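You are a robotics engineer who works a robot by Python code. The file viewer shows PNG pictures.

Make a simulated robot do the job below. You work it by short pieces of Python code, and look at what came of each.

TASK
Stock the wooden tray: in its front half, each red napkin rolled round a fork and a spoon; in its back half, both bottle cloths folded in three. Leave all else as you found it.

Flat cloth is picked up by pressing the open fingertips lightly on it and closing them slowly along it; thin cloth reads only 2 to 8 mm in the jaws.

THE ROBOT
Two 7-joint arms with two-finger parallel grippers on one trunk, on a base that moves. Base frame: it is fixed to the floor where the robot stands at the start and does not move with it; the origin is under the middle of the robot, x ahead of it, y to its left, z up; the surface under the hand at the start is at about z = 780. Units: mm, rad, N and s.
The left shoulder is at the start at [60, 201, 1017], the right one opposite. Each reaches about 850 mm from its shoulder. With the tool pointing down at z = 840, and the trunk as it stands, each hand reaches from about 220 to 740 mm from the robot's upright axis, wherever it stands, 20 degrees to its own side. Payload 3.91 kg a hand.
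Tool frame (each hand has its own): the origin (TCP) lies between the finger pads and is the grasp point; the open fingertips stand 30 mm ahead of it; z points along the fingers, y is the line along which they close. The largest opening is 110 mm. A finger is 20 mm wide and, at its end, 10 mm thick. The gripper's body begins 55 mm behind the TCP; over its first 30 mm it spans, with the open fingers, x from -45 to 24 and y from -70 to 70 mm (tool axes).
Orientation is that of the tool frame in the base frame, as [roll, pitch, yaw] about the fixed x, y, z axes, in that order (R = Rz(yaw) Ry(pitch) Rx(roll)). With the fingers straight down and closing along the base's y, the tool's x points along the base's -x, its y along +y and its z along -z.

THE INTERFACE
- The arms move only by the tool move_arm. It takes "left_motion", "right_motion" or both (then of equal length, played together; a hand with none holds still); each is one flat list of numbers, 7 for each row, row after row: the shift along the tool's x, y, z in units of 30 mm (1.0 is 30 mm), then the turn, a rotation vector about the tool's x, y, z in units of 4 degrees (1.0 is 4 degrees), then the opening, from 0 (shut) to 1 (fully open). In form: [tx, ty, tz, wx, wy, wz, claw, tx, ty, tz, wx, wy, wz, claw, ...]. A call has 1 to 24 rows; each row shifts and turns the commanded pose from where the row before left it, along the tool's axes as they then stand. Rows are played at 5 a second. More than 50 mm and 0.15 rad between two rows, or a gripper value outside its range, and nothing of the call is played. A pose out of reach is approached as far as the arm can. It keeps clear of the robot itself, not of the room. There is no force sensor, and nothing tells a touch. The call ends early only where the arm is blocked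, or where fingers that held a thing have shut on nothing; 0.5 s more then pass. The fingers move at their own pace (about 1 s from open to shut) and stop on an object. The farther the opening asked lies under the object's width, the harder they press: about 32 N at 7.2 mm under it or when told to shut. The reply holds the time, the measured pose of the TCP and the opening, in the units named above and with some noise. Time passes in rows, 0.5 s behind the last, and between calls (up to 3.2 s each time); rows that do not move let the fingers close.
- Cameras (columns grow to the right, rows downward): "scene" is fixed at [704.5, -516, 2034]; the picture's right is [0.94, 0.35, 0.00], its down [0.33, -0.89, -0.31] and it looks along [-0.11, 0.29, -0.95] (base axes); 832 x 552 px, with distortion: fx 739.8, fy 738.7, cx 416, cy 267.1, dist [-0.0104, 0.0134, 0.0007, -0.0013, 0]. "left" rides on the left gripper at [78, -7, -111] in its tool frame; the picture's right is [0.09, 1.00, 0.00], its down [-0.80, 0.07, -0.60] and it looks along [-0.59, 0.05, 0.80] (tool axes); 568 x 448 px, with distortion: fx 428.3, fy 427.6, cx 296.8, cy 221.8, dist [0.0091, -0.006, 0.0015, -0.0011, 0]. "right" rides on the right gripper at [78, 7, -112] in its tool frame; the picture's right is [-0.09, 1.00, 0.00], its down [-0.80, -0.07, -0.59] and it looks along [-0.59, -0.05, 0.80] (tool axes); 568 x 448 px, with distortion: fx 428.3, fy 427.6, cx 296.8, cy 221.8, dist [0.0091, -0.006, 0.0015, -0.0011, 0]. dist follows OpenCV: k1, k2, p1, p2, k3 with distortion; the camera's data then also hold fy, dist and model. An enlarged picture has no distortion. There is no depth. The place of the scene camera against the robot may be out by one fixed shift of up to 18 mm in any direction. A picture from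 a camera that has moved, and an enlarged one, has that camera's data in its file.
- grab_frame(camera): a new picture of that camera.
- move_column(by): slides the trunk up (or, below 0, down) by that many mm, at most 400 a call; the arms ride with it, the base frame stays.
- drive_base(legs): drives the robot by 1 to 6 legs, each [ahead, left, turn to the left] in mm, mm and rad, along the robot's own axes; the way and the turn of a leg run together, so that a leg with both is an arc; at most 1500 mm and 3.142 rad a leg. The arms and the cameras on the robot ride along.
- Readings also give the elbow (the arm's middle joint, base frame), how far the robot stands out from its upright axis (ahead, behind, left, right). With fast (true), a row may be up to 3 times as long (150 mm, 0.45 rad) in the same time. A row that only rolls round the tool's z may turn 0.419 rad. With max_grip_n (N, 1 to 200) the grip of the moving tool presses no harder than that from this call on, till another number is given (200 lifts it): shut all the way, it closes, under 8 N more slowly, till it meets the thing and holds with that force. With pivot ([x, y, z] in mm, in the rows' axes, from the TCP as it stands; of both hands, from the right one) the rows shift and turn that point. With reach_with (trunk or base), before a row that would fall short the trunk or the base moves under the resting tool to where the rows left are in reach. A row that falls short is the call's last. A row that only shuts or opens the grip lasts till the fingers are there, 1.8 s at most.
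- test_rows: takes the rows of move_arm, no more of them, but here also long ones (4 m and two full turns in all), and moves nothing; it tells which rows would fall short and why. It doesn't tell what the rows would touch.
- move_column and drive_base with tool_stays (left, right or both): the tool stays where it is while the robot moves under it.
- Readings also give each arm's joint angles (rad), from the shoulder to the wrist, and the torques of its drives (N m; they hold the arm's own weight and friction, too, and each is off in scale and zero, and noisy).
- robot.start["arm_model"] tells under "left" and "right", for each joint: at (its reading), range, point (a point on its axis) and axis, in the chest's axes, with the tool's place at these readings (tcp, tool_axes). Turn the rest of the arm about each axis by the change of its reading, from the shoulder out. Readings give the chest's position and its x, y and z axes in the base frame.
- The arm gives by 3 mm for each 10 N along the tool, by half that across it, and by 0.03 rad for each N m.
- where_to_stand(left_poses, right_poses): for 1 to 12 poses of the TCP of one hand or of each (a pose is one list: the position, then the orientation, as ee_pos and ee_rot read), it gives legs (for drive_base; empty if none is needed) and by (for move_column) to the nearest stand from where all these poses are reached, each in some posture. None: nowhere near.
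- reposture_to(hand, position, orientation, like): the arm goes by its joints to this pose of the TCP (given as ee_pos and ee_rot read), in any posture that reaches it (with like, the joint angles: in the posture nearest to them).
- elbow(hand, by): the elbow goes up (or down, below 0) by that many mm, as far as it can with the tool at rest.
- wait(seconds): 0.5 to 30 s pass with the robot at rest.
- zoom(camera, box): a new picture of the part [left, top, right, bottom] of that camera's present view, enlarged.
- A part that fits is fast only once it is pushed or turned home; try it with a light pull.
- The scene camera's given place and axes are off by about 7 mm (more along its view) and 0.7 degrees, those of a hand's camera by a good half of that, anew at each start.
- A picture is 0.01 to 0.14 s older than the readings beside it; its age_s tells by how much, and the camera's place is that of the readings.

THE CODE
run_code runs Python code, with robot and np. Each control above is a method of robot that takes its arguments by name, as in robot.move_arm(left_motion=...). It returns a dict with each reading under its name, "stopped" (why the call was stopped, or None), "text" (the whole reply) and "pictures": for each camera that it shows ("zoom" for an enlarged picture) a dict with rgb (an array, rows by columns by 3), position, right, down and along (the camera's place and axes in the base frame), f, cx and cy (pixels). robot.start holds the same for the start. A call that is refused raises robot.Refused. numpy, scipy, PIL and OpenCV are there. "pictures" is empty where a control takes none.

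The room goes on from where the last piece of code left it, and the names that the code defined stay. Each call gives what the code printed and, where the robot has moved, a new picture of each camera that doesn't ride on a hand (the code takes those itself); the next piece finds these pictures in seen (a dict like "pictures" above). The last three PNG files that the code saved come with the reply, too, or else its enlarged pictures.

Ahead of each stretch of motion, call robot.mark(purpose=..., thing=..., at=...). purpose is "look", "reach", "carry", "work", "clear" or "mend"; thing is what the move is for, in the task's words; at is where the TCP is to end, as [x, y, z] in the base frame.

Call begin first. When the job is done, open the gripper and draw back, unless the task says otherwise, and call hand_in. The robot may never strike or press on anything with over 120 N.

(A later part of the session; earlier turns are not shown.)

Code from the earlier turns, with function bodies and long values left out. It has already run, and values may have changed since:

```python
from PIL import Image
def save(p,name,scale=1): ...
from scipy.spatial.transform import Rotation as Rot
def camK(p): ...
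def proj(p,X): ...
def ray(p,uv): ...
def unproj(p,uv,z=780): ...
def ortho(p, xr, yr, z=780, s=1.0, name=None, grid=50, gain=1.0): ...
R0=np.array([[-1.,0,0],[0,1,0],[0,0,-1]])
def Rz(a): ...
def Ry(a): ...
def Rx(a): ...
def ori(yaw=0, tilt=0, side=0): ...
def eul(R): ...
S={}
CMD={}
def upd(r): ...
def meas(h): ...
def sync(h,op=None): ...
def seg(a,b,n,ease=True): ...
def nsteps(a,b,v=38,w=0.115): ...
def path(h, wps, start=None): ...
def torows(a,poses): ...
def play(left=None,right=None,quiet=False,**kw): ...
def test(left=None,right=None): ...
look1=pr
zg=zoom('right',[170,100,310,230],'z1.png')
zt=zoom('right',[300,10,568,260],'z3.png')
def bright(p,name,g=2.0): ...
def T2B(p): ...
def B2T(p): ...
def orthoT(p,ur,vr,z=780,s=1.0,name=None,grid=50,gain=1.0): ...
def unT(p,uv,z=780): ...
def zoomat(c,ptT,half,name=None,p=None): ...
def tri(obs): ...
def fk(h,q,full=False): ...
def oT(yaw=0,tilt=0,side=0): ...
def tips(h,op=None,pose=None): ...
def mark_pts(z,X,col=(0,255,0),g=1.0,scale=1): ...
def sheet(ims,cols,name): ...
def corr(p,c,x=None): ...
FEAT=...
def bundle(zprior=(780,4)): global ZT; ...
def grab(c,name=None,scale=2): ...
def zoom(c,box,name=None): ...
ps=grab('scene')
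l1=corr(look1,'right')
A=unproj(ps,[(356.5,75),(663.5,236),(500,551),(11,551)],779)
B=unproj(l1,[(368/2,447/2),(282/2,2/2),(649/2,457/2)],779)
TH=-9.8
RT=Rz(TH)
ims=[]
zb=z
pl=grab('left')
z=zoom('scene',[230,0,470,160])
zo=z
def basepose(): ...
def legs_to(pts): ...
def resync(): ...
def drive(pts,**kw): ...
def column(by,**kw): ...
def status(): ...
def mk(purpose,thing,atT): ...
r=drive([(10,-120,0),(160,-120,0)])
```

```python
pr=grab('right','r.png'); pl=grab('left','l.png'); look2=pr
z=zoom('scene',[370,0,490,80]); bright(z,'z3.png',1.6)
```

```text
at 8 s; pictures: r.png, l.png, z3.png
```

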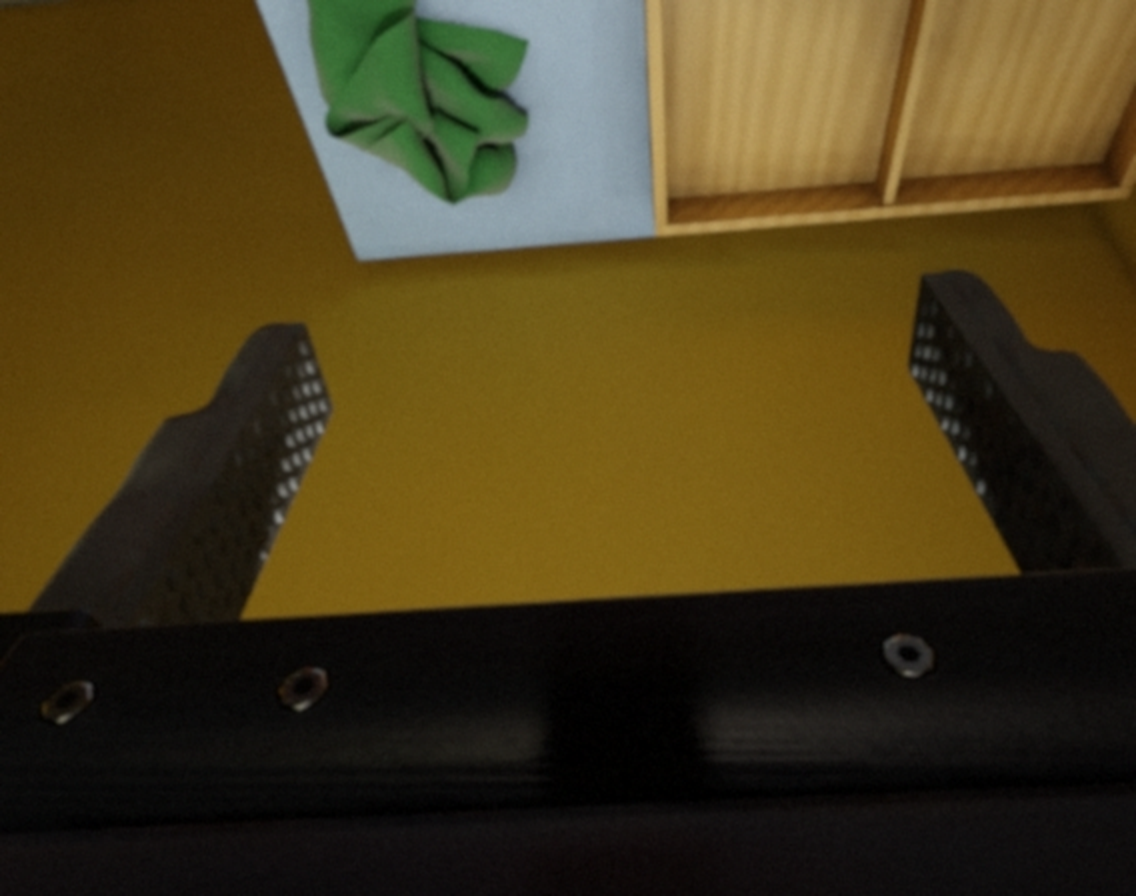

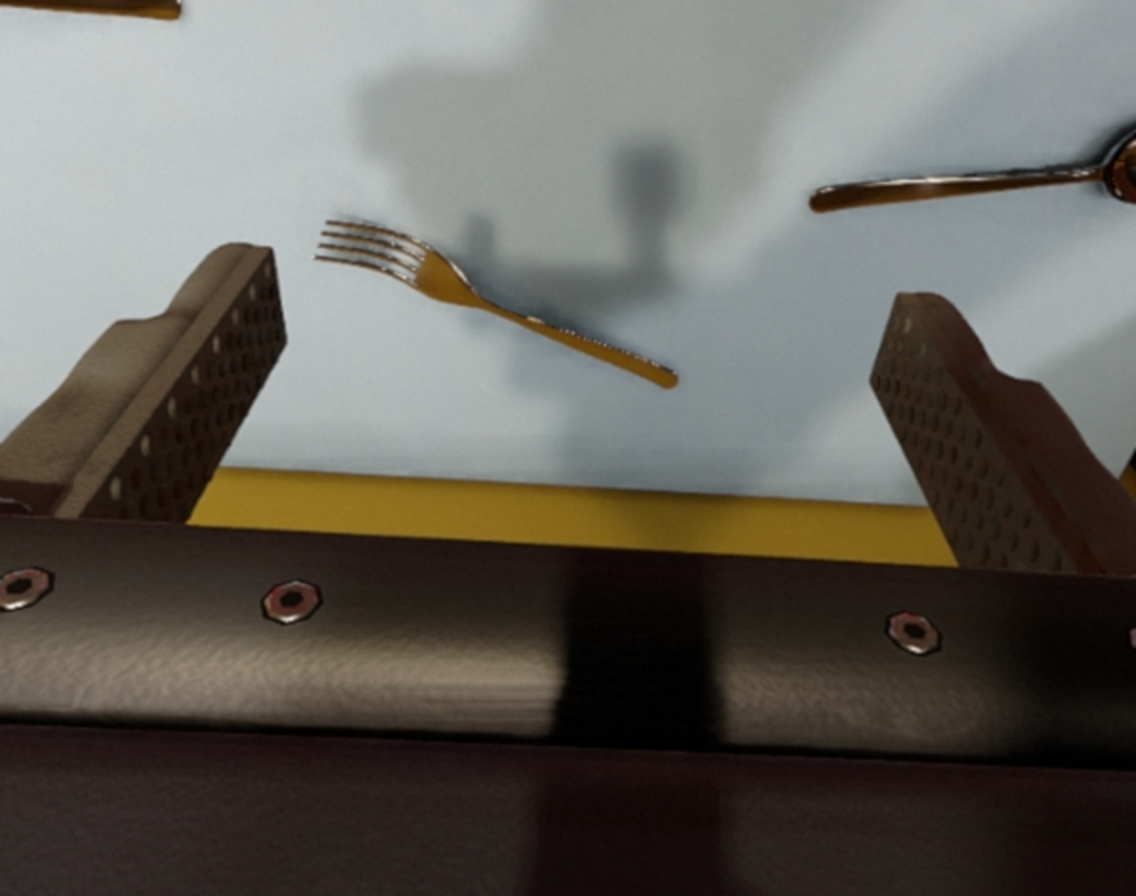

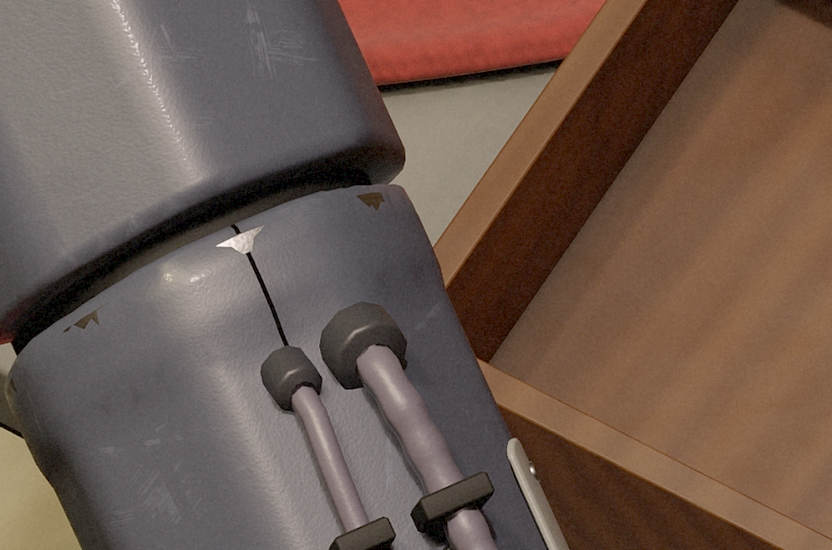

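```python
print('fork2 end',unT(pl,(678/2-.25,383/2-.25),783).round(1),'spoon1 end',unT(pl,(809/2-.25,203/2-.25),783).round(1),'spoon2 end',unT(pl,(182/2-.25,8/2-.25),783).round(1))
print('back edge',unT(pl,[(110,233),(462,252)],779).round(1))
print('table corner',unT(pr,(358/2-.25,261/2-.25),779).round(1),'green',unT(pr,(529/2-.25,41/2-.25),781).round(1),unT(corr(zg,'right'),(438,202),781).round(1))
X,e=tri([(pr,(657/2-.25,235/2-.25)),(corr(zt,'right'),(91,405))]); print('tray FR top',B2T(X).round(1),e)
print('tray top',unT(pr,np.array([(657,235),(1130,197),(646,0),(890,203),(921,0)])/2-.25,825).round())
print('tray floor',unT(pr,np.array([(668,199),(876,184),(1105,165),(1136,82),(909,0)])/2-.25,787).round())
ztc=corr(zt,'right'); print(unT(ztc,[(166,70),(568,98),(178,85),(568,110)],825).round())
```

```text
fork2 end [[835.5 -14.5 783. ]] spoon1 end [[731.2  32.8 783. ]] spoon2 end [[ 671.2 -243.1  783. ]]
back edge [[ 916.  -270.6  779. ]
 [ 912.2  147.5  779. ]]
table corner [[  249.1 -1000.    779. ]] green [[ 435.4 -811.7  781. ]] [[ 435.5 -809.9  781. ]]
tray FR top [ 521.4 -962.   825.4] [0.5, 0.5]
tray top [[ 522. -962.  825.]
 [ 904. -963.  825.]
 [ 520. -771.  825.]
 [ 711. -949.  825.]
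 [ 702. -788.  825.]]
tray floor [[ 534. -955.  787.]
 [ 709. -957.  787.]
 [ 897. -958.  787.]
 [ 893. -884.  787.]
 [ 707. -805.  787.]]
[[ 520. -584.  825.]
 [ 806. -583.  825.]
 [ 530. -594.  825.]
 [ 812. -592.  825.]]
at 8 s; pictures: none, as the robot has not moved
```

```python
from scipy.interpolate import PchipInterpolator
def state(h):
    p,R,o=CMD[h]; y,t,s=Rot.from_matrix(RT.T@R@R0.T).as_euler('ZYX',degrees=True)
    return np.r_[B2T(p),y,-t,s,o]
def pose(s): return [T2B(s[:3]),oT(*s[3:6]),float(s[6])]
def fill(a,w):
    w=list(w)+[None]*(7-len(w)); return np.array([a[i] if w[i] is None else w[i] for i in range(7)],float)
def curve(h,wps,v=42,w=7.5,n=None,start=None,ease=True,tip=False):
    # smooth path through [u,v,z,yaw,tilt,side,open]; tip=True: u,v,z are those of the fingertips' middle
    a=np.array(state(h) if start is None else start,float)
    if tip and start is None: a[:3]+=30*ori(*a[3:6])[:,2]
    W=[a]
    for x in wps: W.append(fill(W[-1],x))
    W=np.array(W)
    def cost(A): 
        D=np.diff(A,axis=0); return np.maximum(np.maximum(np.linalg.norm(D[:,:3],axis=1)/v,np.linalg.norm(D[:,3:6],axis=1)/w),1e-4)
    t=np.r_[0,np.cumsum(np.maximum(cost(W),.3))]; f=PchipInterpolator(t,W)
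    tt=np.linspace(0,t[-1],400); F=f(tt); c=np.r_[0,np.cumsum(cost(F))]; L=c[-1]
    if n is None: n=max(1,int(np.ceil(L+(1.2 if ease else 0))))
    k=np.ones(n)
    if ease and n>2: k[0]=k[-1]=.45
    s=np.cumsum(k)/k.sum()*L
    X=f(np.interp(s,c,tt)); X[-1]=W[-1]
    if tip:
        for x in X: x[:3]-=30*ori(*x[3:6])[:,2]
    return [pose(x) for x in X]
def both(lw,rw,**kw):
    n=kw.pop('n',None) or max(len(curve('left',lw,**kw)),len(curve('right',rw,**kw)))
    return dict(left=curve('left',lw,n=n,**kw),right=curve('right',rw,n=n,**kw))
def hold(h,n=1,op=None): return [[CMD[h][0],CMD[h][1],CMD[h][2] if op is None else op]]*n
print(state('left').round(1),state('right').round(1))
def along(a,b,d): a=np.array(a,float); b=np.array(b,float); return a+(b-a)/np.linalg.norm(b-a)*d
g1=along((731.5,33.5),(693,225),106); g2=along((671,-243.5),(671,-433),106); print(g1,g2)
M=both([(g1[0],g1[1],870,101.5,0,0,36)],[(g2[0],g2[1],870,90,0,0,36)])
print(len(M['left']))
print(robot.test_rows(left_motion=torows(CMD['left'],M['left'][1::2]),right_motion=torows(CMD['right'],M['right'][1::2]))['text'])
```

```text
[ 6.672e+02 -7.690e+01  1.064e+03  0.000e+00 -2.000e-01  1.000e-01
  1.100e+02] [ 4.9450e+02 -6.1340e+02  1.3202e+03 -8.9900e+01  1.5100e+01 -1.0000e-01
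  1.1000e+02]
[710.60734122 137.42062745] [ 671.  -349.5]
26
every row is in reach
at 8 s; pictures: scene
```

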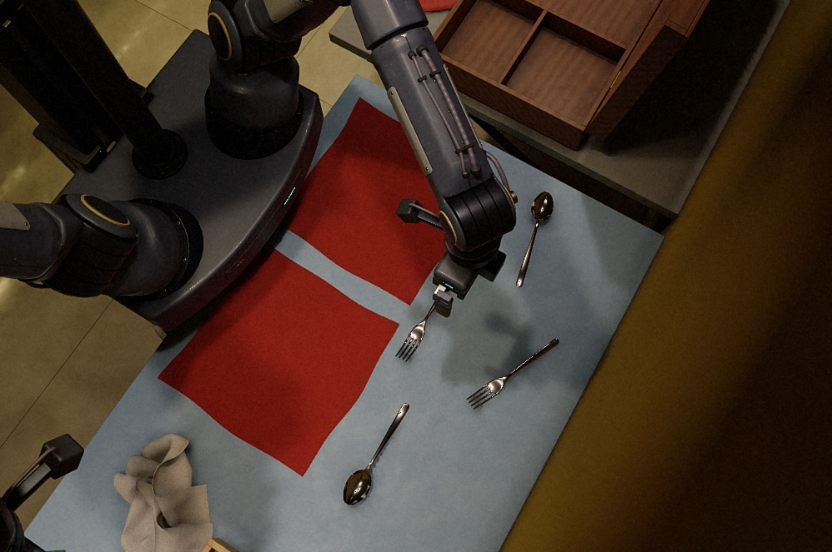

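```python
np.set_printoptions(suppress=True,linewidth=170)
mk('reach','spoons',(g2[0],g2[1],810))
play(**M)
pl=grab('left'); pr=grab('right')
sheet([mark_pts(pl,T2B([[731.5,33.5,783],[693,225,790],[g1[0],g1[1],785],[704,163,788]]),scale=2,g=1.3),mark_pts(pr,T2B([[671,-243.5,783],[671,-433,790],[g2[0],g2[1],785],[670,-368,788]]),scale=2,g=1.3)],2,'o.png')
```

```text
left T [709.6 138.4 870.1] err [-1.   1.   0.1] rot err [ 0.3 -0.1 -0.1] open 37.1 q [-0.13, 0.99, -0.46, 1.4, 0.04, 0.75, 1.62]
right T [ 671.  -350.5  870.6] err [-0.  -1.   0.6] rot err [-0.  -0.  -0.2] open 37.0 q [0.14, 0.88, 0.09, 1.59, -0.64, 0.75, -1.16]
at 16 s; pictures: scene
```

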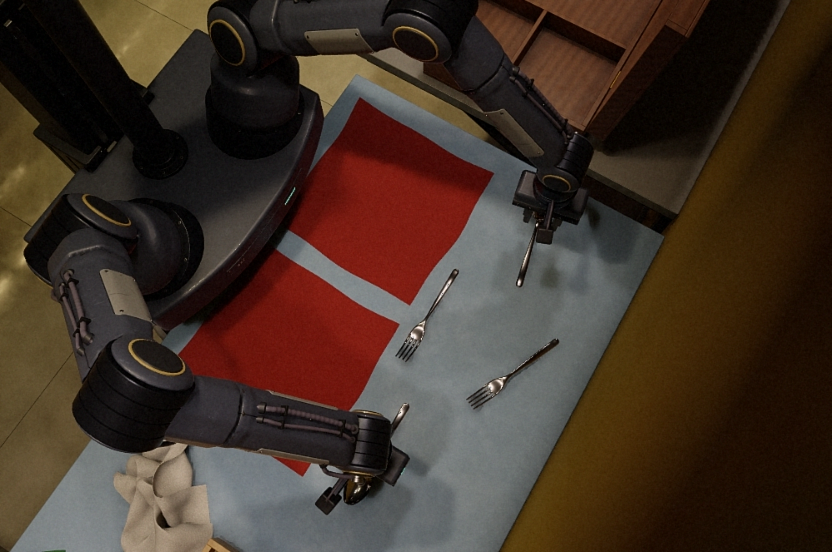

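View /workdir/runs/start0/o.png

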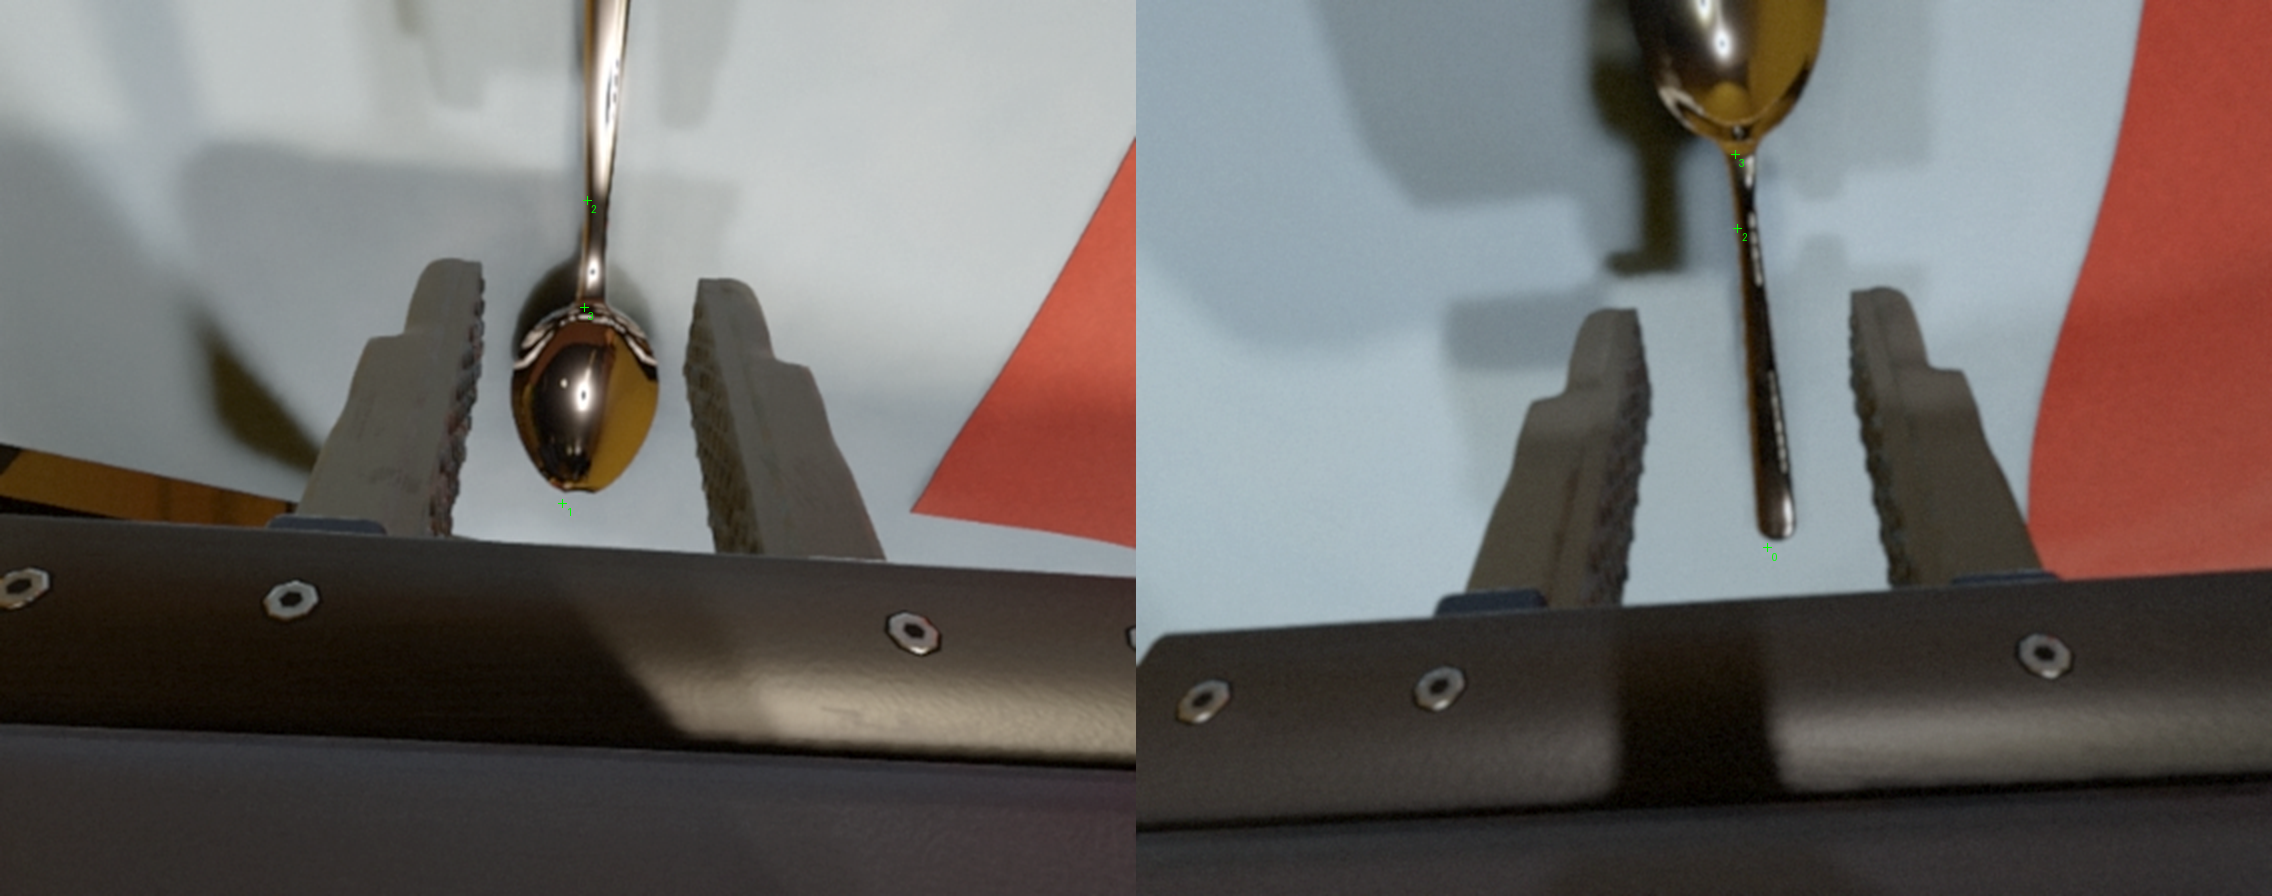

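```python
FEAT['Afl'][1].append(('left',pl,(912/2-.25,512/2-.25),1))
print(unT(pl,(912/2-.25,512/2-.25),779.5),unT(pl,(597/2,201/2),785),unT(pr,((1746-1136)/2,228/2),785))
print('tau',S['left_joint torques'],S['right_joint torques'])
g1=np.array([708.8,137.0]); g2=np.array([669.0,-349.0])
play(**both([(g1[0],g1[1],809.5,101.5,0,0,30)],[(g2[0],g2[1],809.5,90,0,0,30)],n=5))
print('tau',S['left_joint torques'],S['right_joint torques'])
pl=grab('left'); pr=grab('right')
def cams(name='h.png',g=1.3,scale=1.6):
    global pl,pr
    pl=grab('left'); pr=grab('right'); ims=[]
    for p in(pl,pr):
        I=Image.fromarray((255*(p['rgb'][:310]/255.)**(1/g)).astype(np.uint8)); ims.append(I.resize((int(568*scale),int(310*scale)),Image.LANCZOS))
    sheet(ims,2,name)
cams()
```

```text
[[586.43022246 206.77861564 779.5       ]] [[708.19987489 137.05090904 785.        ]] [[ 668.9925949  -349.29186125  785.        ]]
tau [-3.95, -20.31, 0.55, -3.21, 0.04, -0.02, 0.18] [-4.64, -15.89, 2.96, -3.65, 0.09, -0.03, -0.03]
left T [707.8 138.  810.1] err [-1.   1.   0.6] rot err [ 0. -0.  0.] open 29.0 q [-0.07, 1.11, -0.43, 1.37, 0.06, 0.66, 1.61]
right T [ 668.8 -350.   809.8] err [-0.2 -1.   0.3] rot err [ 0.   0.1 -0.2] open 31.1 q [0.16, 1.02, 0.04, 1.55, -0.69, 0.64, -1.13]
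tau [-3.79, -20.38, 0.28, -2.37, -0.08, 0.15, 0.22] [-5.29, -16.18, 2.28, -2.12, 0.12, -0.06, 0.05]
at 18 s; pictures: scene, h.png
```

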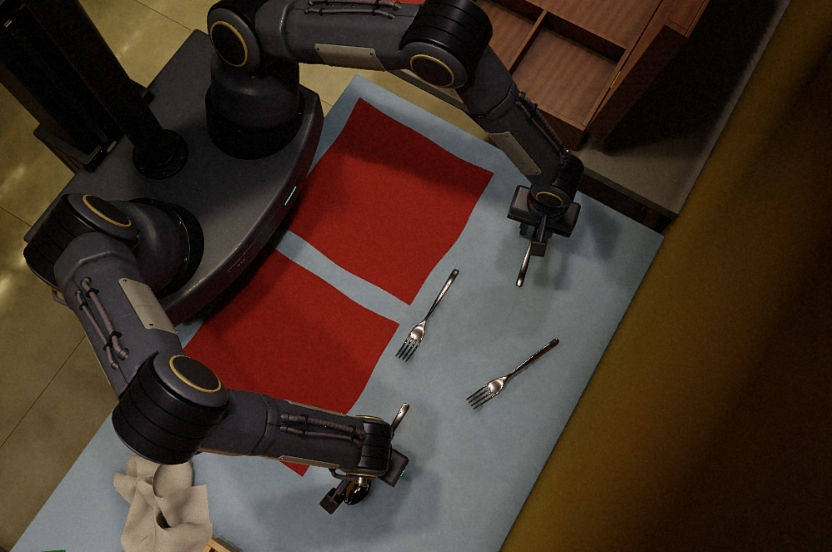

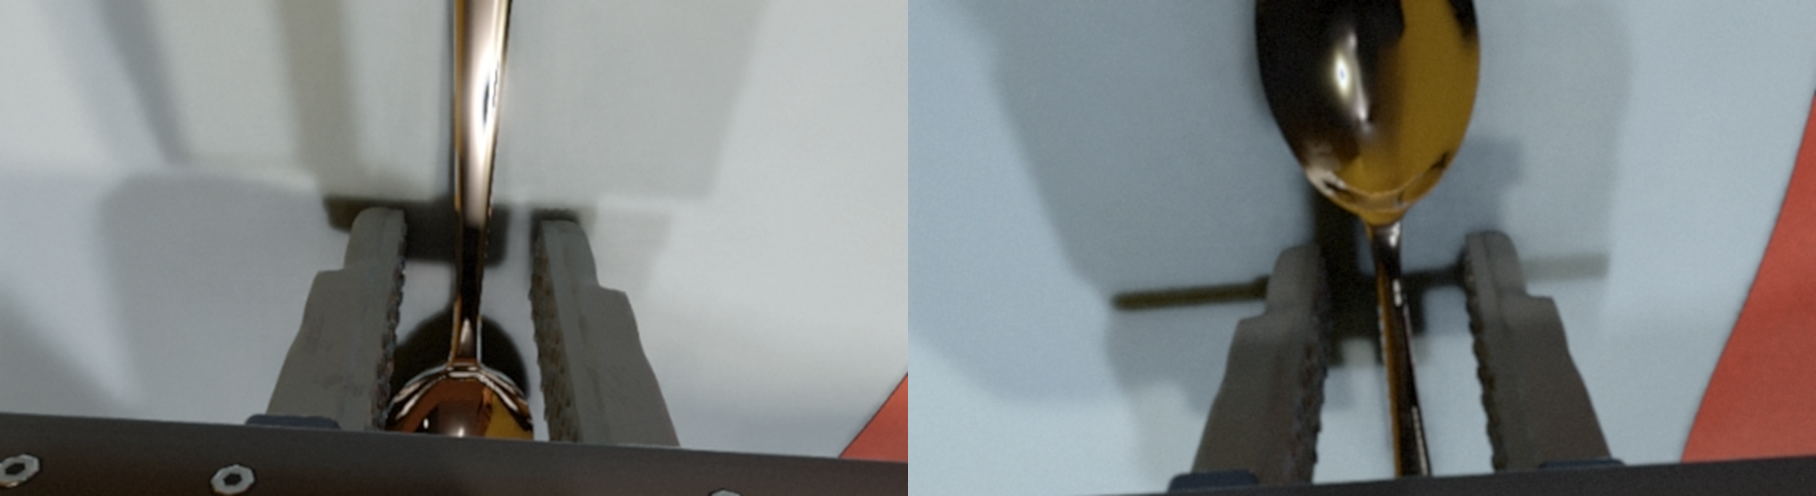

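```python
play(left=hold('left',1,0),right=hold('right',1,0),max_grip_n=25)
mk('carry','spoons',(509,-292,811))
play(**both([(700,134,865)],[(660,-346,865)],n=4))
cams()
```

```text
left T [708.4 138.5 810.1] err [-0.4  1.5  0.6] rot err [ 0. -0.  0.] open 5.5 q [-0.07, 1.12, -0.43, 1.36, 0.06, 0.66, 1.61]
right T [ 668.9 -348.7  809.9] err [-0.1  0.3  0.4] rot err [-0.1  0.2 -0.1] open 5.6 q [0.15, 1.02, 0.05, 1.55, -0.69, 0.64, -1.13]
left T [698.5 135.3 865.1] err [-1.5  1.3  0.1] rot err [-0.   0.1  0. ] open 5.5 q [-0.14, 0.98, -0.46, 1.45, 0.05, 0.72, 1.62]
right T [ 659.5 -346.1  865.4] err [-0.5 -0.1  0.4] rot err [ 0.   0.2 -0.2] open 5.5 q [0.13, 0.88, 0.08, 1.63, -0.65, 0.72, -1.13]
at 21 s; pictures: scene, h.png
```

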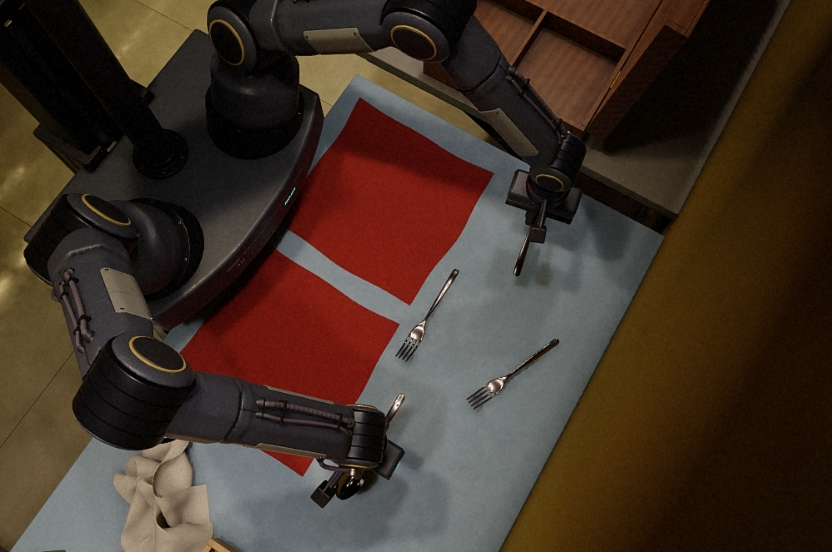

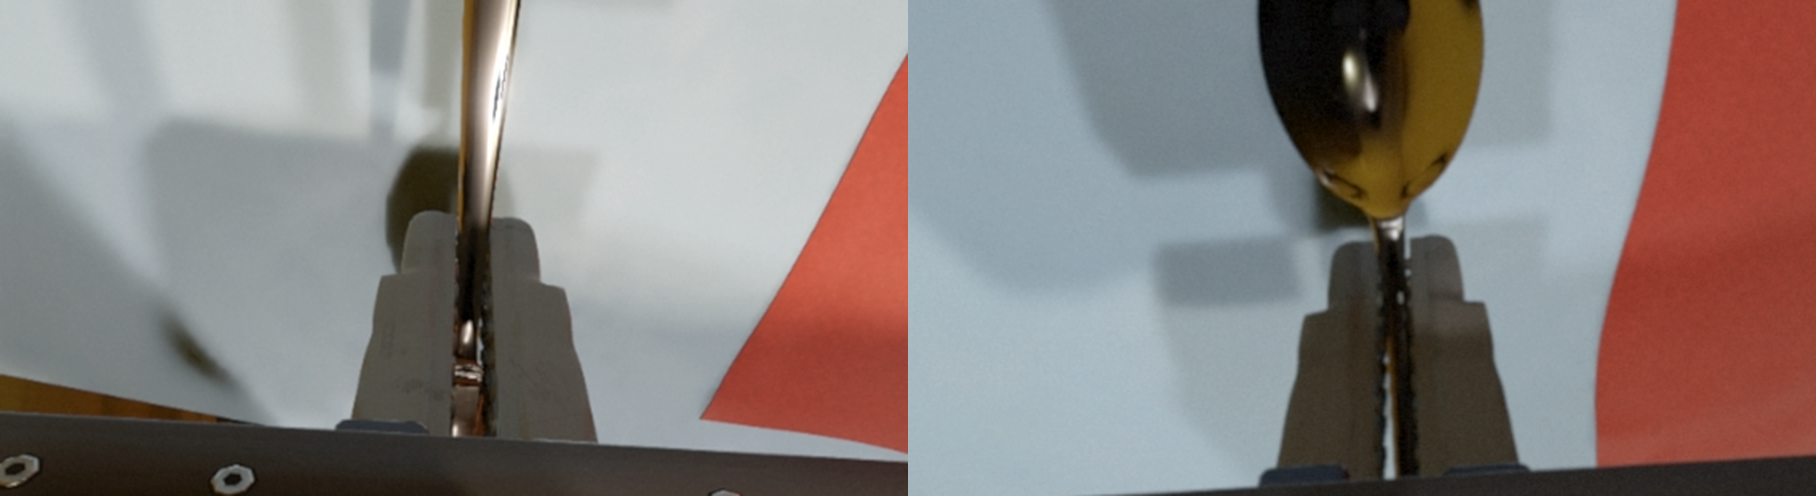

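```python
L=curve('left',[(530,58,865,-70),(509,48,835,-90),(509,48,811.5,-90)])
Rr=curve('right',[(530,-300,860),(509,-292,835),(509,-292,811.5)],v=25)
print(len(L),len(Rr))
play(left=L,right=Rr)
cams()
```

```text
28 10
left T [508.6  48.8 811.2] err [-0.4  0.8 -0.3] rot err [ 0.1 -0.1  0. ] open 5.5 q [-0.05, 0.91, -0.08, 2.15, -1.32, 0.3, -0.26]
right T [ 508.8 -292.   811.4] err [-0.2  0.  -0.1] rot err [ 0.   0.2 -0.2] open 5.5 q [-0.24, 0.94, -0.28, 2.14, -0.9, 0.16, -0.6]
at 28 s; pictures: scene, h.png
```

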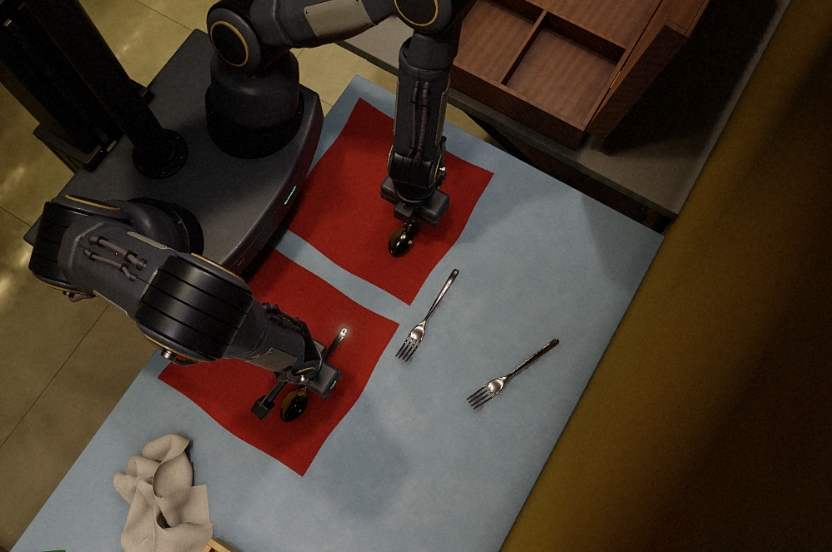

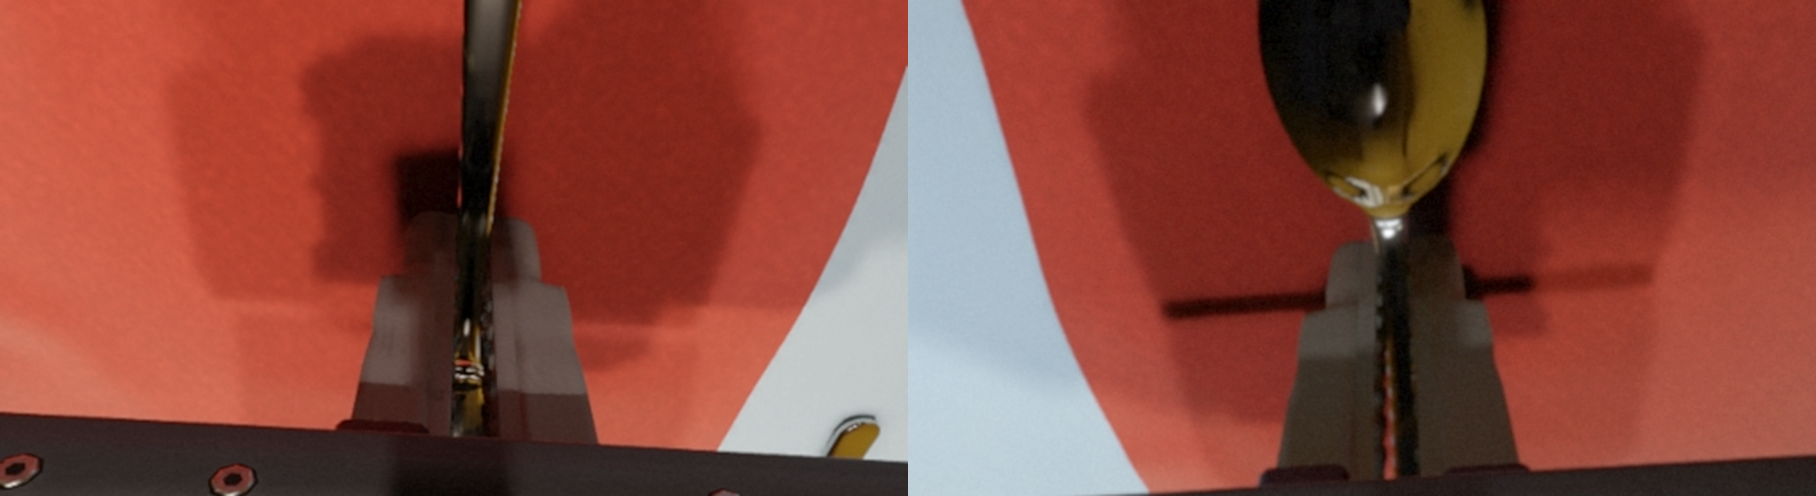

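```python
mk('clear','spoons',(509,-292,850))
play(left=hold('left',1,28),right=hold('right',1,28),quiet=True)
f1=np.array([620.5,-86.]); f2=along((835.5,-14.5),(759.5,-191),93); print(f2)
mk('reach','forks',(f1[0],f1[1],809.5))
L=curve('left',[(511,52,850),(600,130,880,-97),(690,140,885,-105)],v=25)
Rr=curve('right',[(511,-288,850),(600,-120,862),(f1[0],f1[1],838),(f1[0],f1[1],809.5)],v=34)
print(len(L),len(Rr))
play(left=L,right=Rr)
cams()
```

```text
[798.71953825 -99.91778289]
12 11
left T [688.7 141.  884.9] err [-1.3  1.  -0.1] rot err [-0.  -0.   0.1] open 28.5 q [0.36, 0.89, 0.34, 1.5, -0.81, 0.9, -1.42]
right T [621.  -85.8 809.8] err [0.5 0.2 0.3] rot err [ 0.1 -0.1 -0.2] open 28.5 q [-0.4, 1.24, 0.06, 1.48, -0.64, 0.66, -0.59]
at 37 s; pictures: scene, h.png
```

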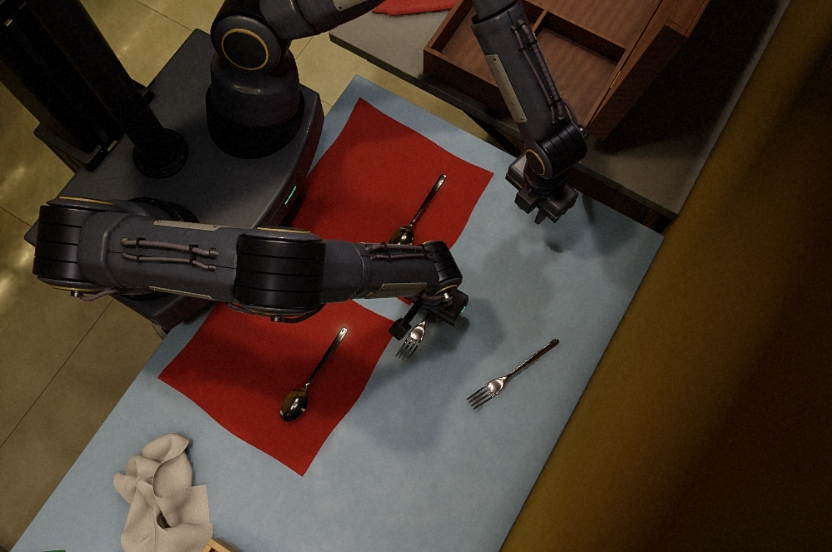

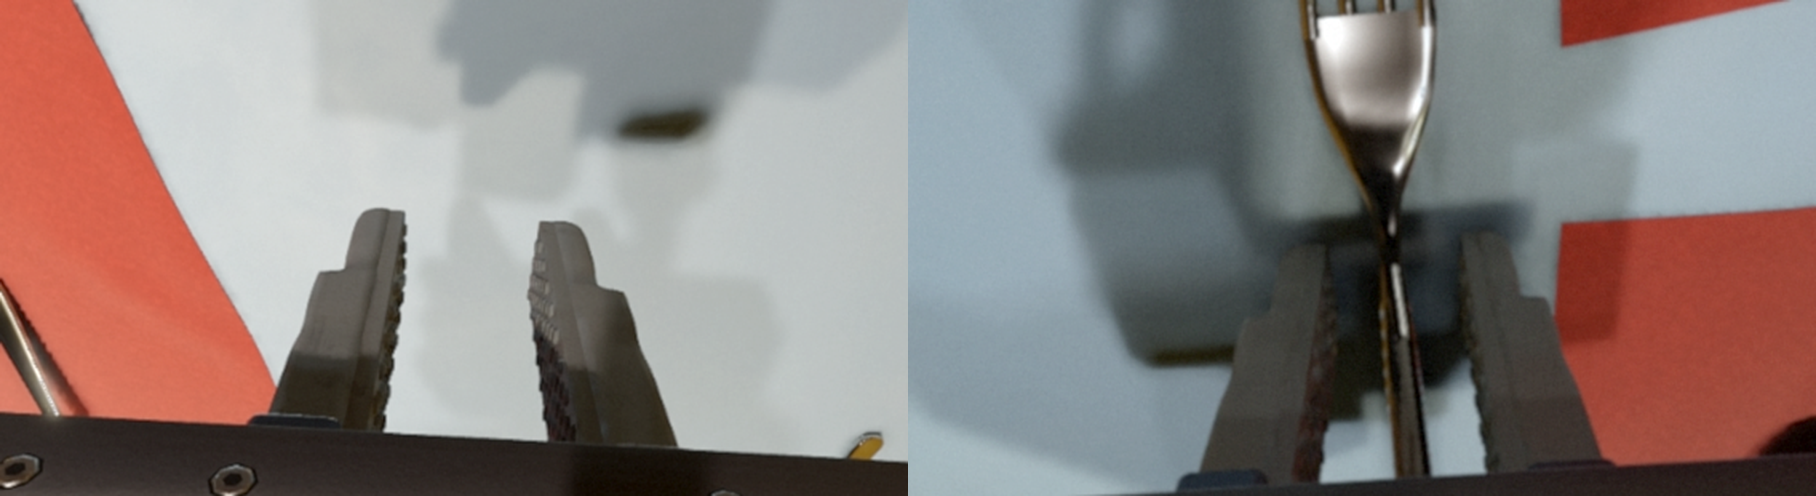

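```python
ps=grab('scene')
ims=[]
for c in [(509,59,785),(509,-281,785)]:
    z=zoomat('scene',c,100,p=ps)
    ims.append(orthoT(z,(c[0]-65,c[0]+95),(c[1]-125,c[1]+125),z=785,s=3.2,grid=20,gain=1.4))
sheet(ims,2,'o.png')
play(right=hold('right',1,0),quiet=True)
mk('carry','fork',(509,-279,822))
Rr=curve('right',[(615,-92,850),(530,-260,862),(509,-279,845)],v=34)
L0=curve('left',[(770,-40,870,-112),(f2[0],f2[1],840,-113.3),(f2[0],f2[1],809.5,-113.3)],v=34)
L=hold('left',3)+L0
print(test(left=L))
play(left=L,right=Rr)
cams()
```

```text
every row is in reach
left T [798.  -98.5 810.6] err [-0.7  1.4  1.1] rot err [0.2 0.1 0.2] open 28.5 q [-0.11, 1.53, 0.37, 0.66, -0.8, 1.16, -1.43]
right T [ 509.5 -278.8  844.6] err [ 0.5  0.2 -0.4] rot err [ 0.   0.1 -0.2] open 6.5 q [-0.24, 0.83, -0.19, 2.17, -0.86, 0.28, -0.62]
at 42 s; pictures: scene, o.png, h.png
```

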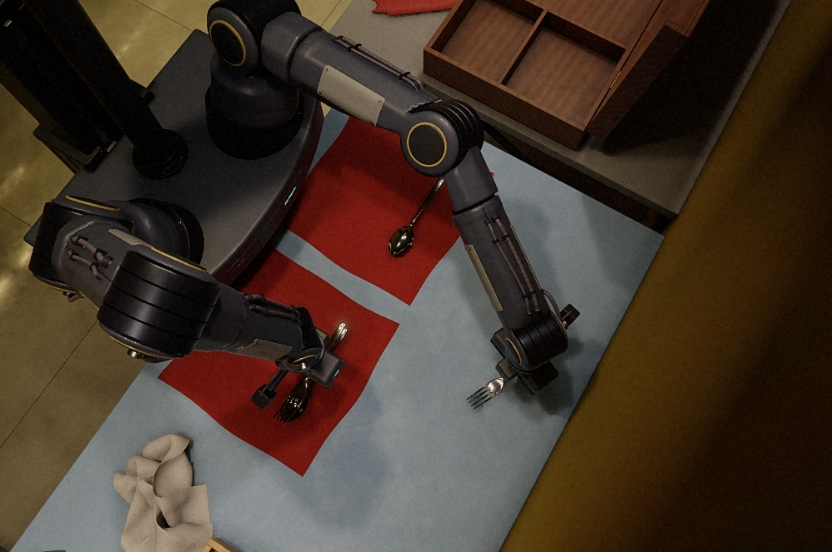

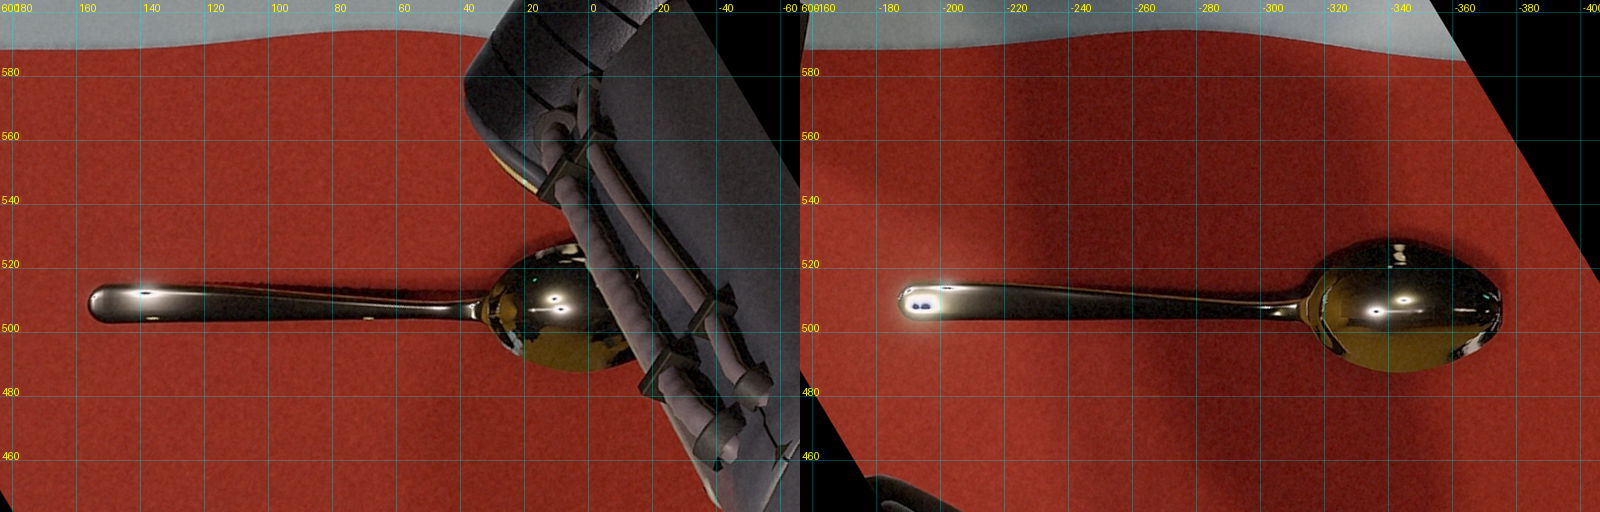

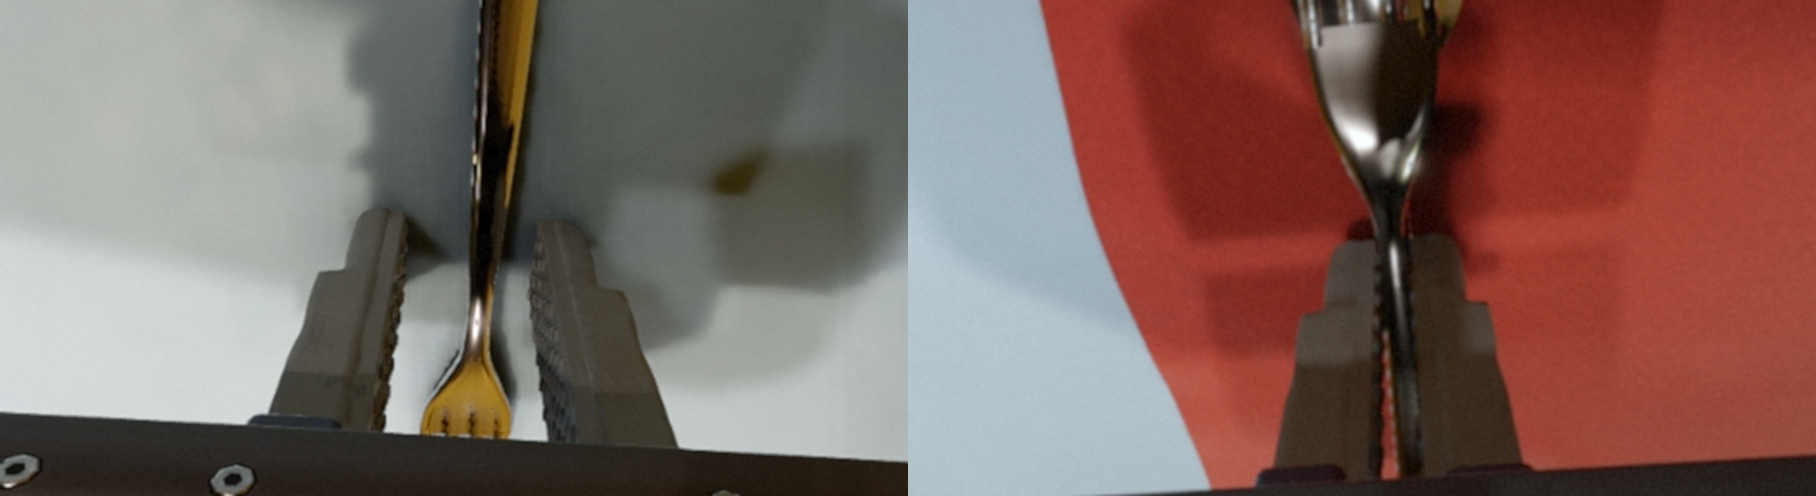

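```python
play(left=curve('left',[(f2[0]+2.3,f2[1]-1.5,809,None,None,None,28)],n=1)+[pose([f2[0]+2.3,f2[1]-1.5,809,-113.3,0,0,0])]*4,right=curve('right',[(508.6,-280,822)],n=4))
cams()
```

```text
left T [ 799.9 -100.2  810.1] err [-1.1  1.2  1.1] rot err [ 0.1 -0.1 -0.1] open 6.6 q [-0.11, 1.54, 0.37, 0.64, -0.8, 1.16, -1.44]
right T [ 508.6 -280.   822.9] err [-0.  -0.   0.9] rot err [ 0.   0.1 -0.1] open 6.7 q [-0.26, 0.91, -0.25, 2.15, -0.89, 0.2, -0.58]
at 43 s; pictures: scene, h.png
```

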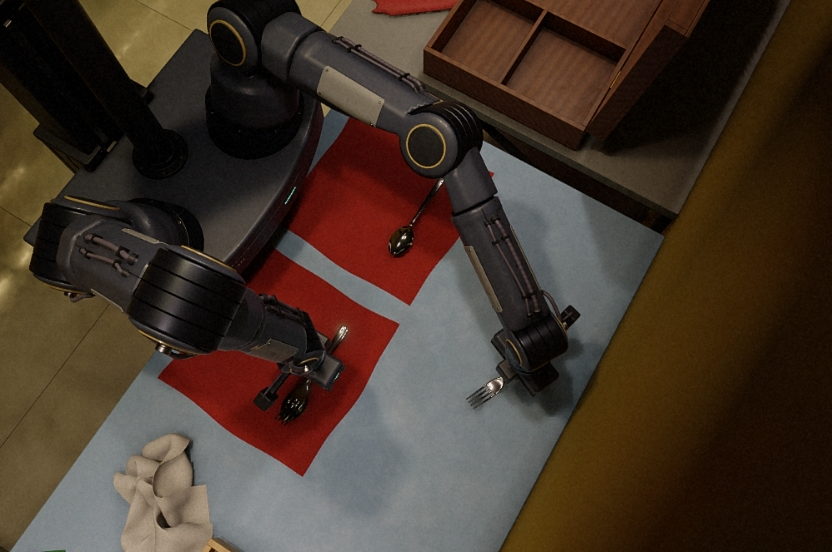

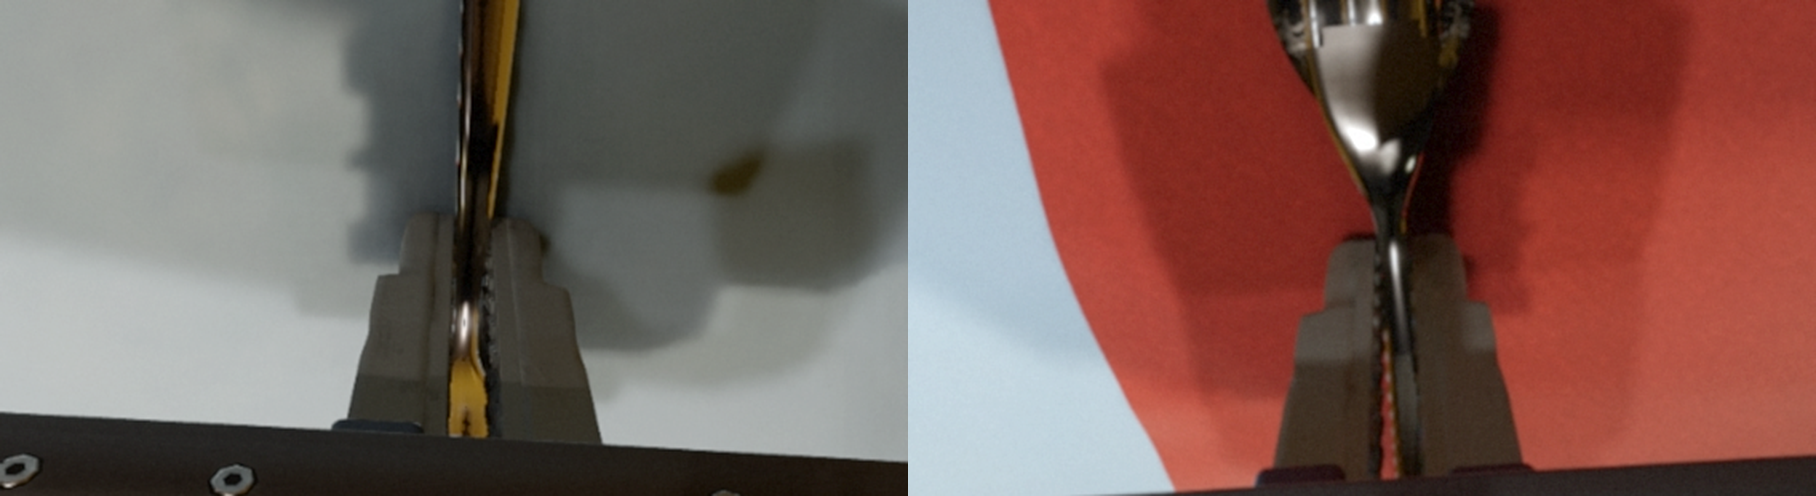

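```python
mk('carry','fork',(508.6,62,823))
L=curve('left',[(790,-95,850),(530,50,865,-91),(508.8,61.5,843,-90),(508.8,61.5,822.5,-90)],v=36)
Rr=hold('right',4,14)+curve('right',[(509,-282,850,None,None,None,16),(530,-300,890,None,None,None,30)],start=np.r_[state('right')[:6],14],v=20)
play(left=L,right=Rr)
cams()
```

```text
left T [507.3  63.1 825.1] err [-1.5  1.6  2.6] rot err [-0.  -0.1 -0.2] open 6.7 q [-0.01, 0.85, -0.07, 2.17, -1.24, 0.31, -0.39]
right T [ 530.2 -300.   889.8] err [ 0.2 -0.  -0.2] rot err [ 0.   0.1 -0.1] open 29.7 q [-0.09, 0.67, -0.04, 2.13, -0.76, 0.49, -0.81]
at 46 s; pictures: scene, h.png
```

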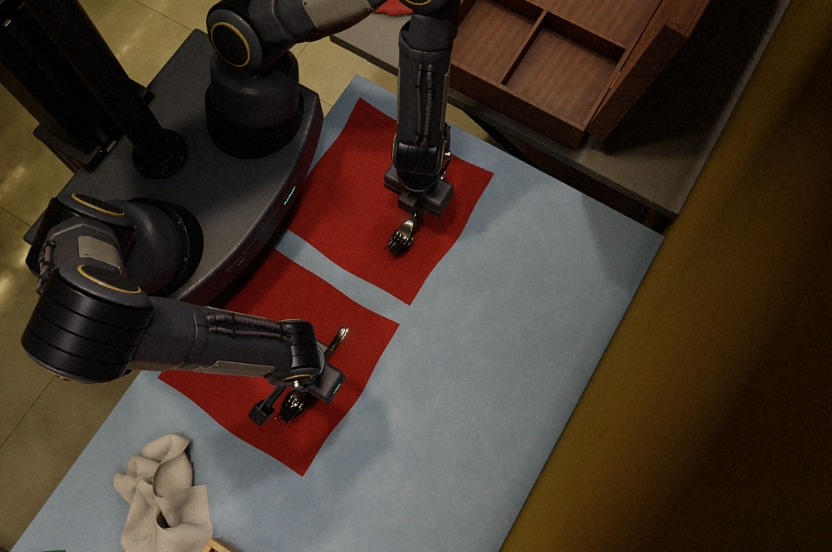

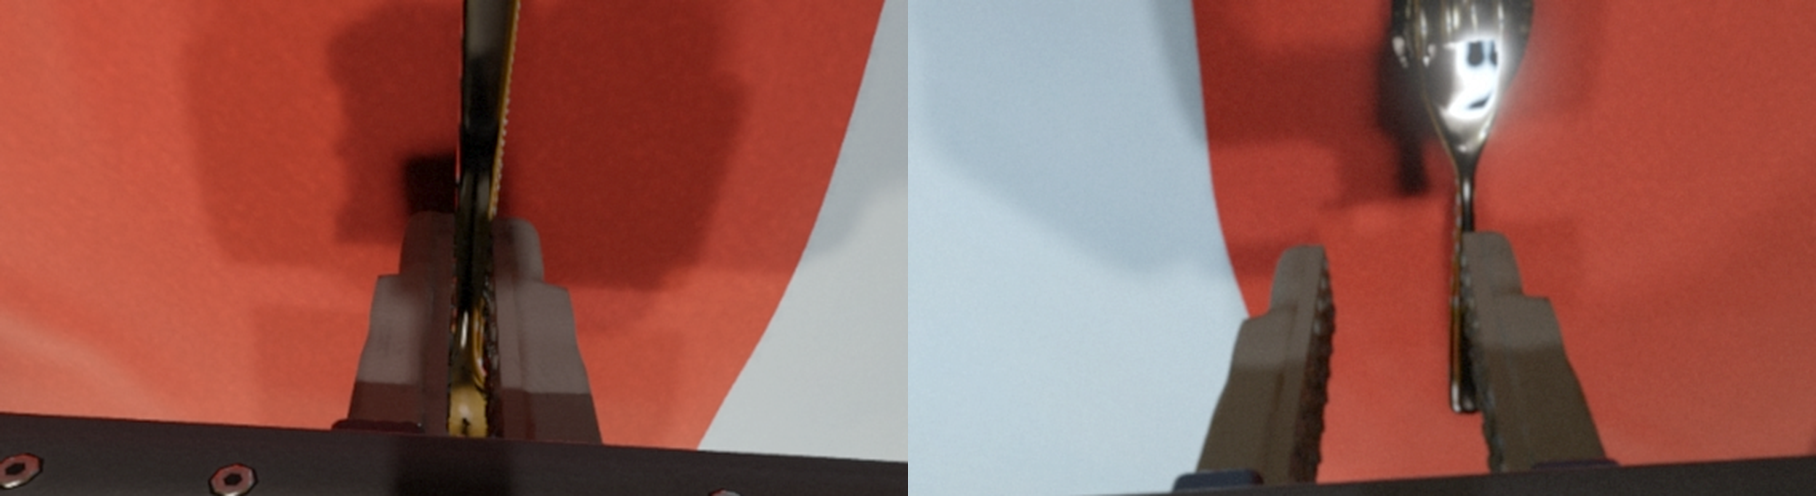

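```python
mk('clear','fork',(545,110,890))
L=hold('left',1,14)
play(left=L,quiet=True)
play(left=curve('left',[(509,62,855,None,None,None,16),(545,110,890,None,None,None,30)],v=25))
for zz in(200,250,300,350):
    print(zz,unproj(zb,[(168,130),(152,200),(185,292),(250,335),(345,385)],zz).round()[:,:2].tolist(),unproj(zo,[(122,482),(240,522)],zz).round()[:,:2].tolist())
ps=grab('scene')
ims=[]
for c in [(509,59,785),(509,-281,785)]:
    z=zoomat('scene',c,100,p=ps)
    ims.append(orthoT(z,(c[0]-65,c[0]+95),(c[1]-125,c[1]+125),z=785,s=3.2,grid=20,gain=1.4))
sheet(ims,2,'o.png'); cams()
```

```text
left T [543.4 111.1 890. ] err [-1.6  1.1  0. ] rot err [-0.1  0.2 -0.2] open 30.7 q [0.26, 0.63, 0.18, 2.08, -0.9, 0.59, -0.9]
right T [ 530.4 -299.9  889.8] err [ 0.4  0.1 -0.2] rot err [ 0.   0.2 -0.1] open 29.7 q [-0.09, 0.67, -0.04, 2.13, -0.76, 0.49, -0.82]
200 [[-259.0, -107.0], [-243.0, -163.0], [-184.0, -220.0], [-122.0, -233.0], [-37.0, -242.0]] [[-55.0, 254.0], [50.0, 255.0]]
250 [[-233.0, -118.0], [-218.0, -173.0], [-160.0, -228.0], [-100.0, -241.0], [-17.0, -250.0]] [[-34.0, 233.0], [67.0, 235.0]]
300 [[-207.0, -129.0], [-192.0, -182.0], [-137.0, -236.0], [-78.0, -248.0], [2.0, -257.0]] [[-14.0, 212.0], [85.0, 214.0]]
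350 [[-181.0, -140.0], [-167.0, -192.0], [-113.0, -244.0], [-56.0, -256.0], [22.0, -264.0]] [[6.0, 191.0], [102.0, 193.0]]
at 49 s; pictures: scene, o.png, h.png
```

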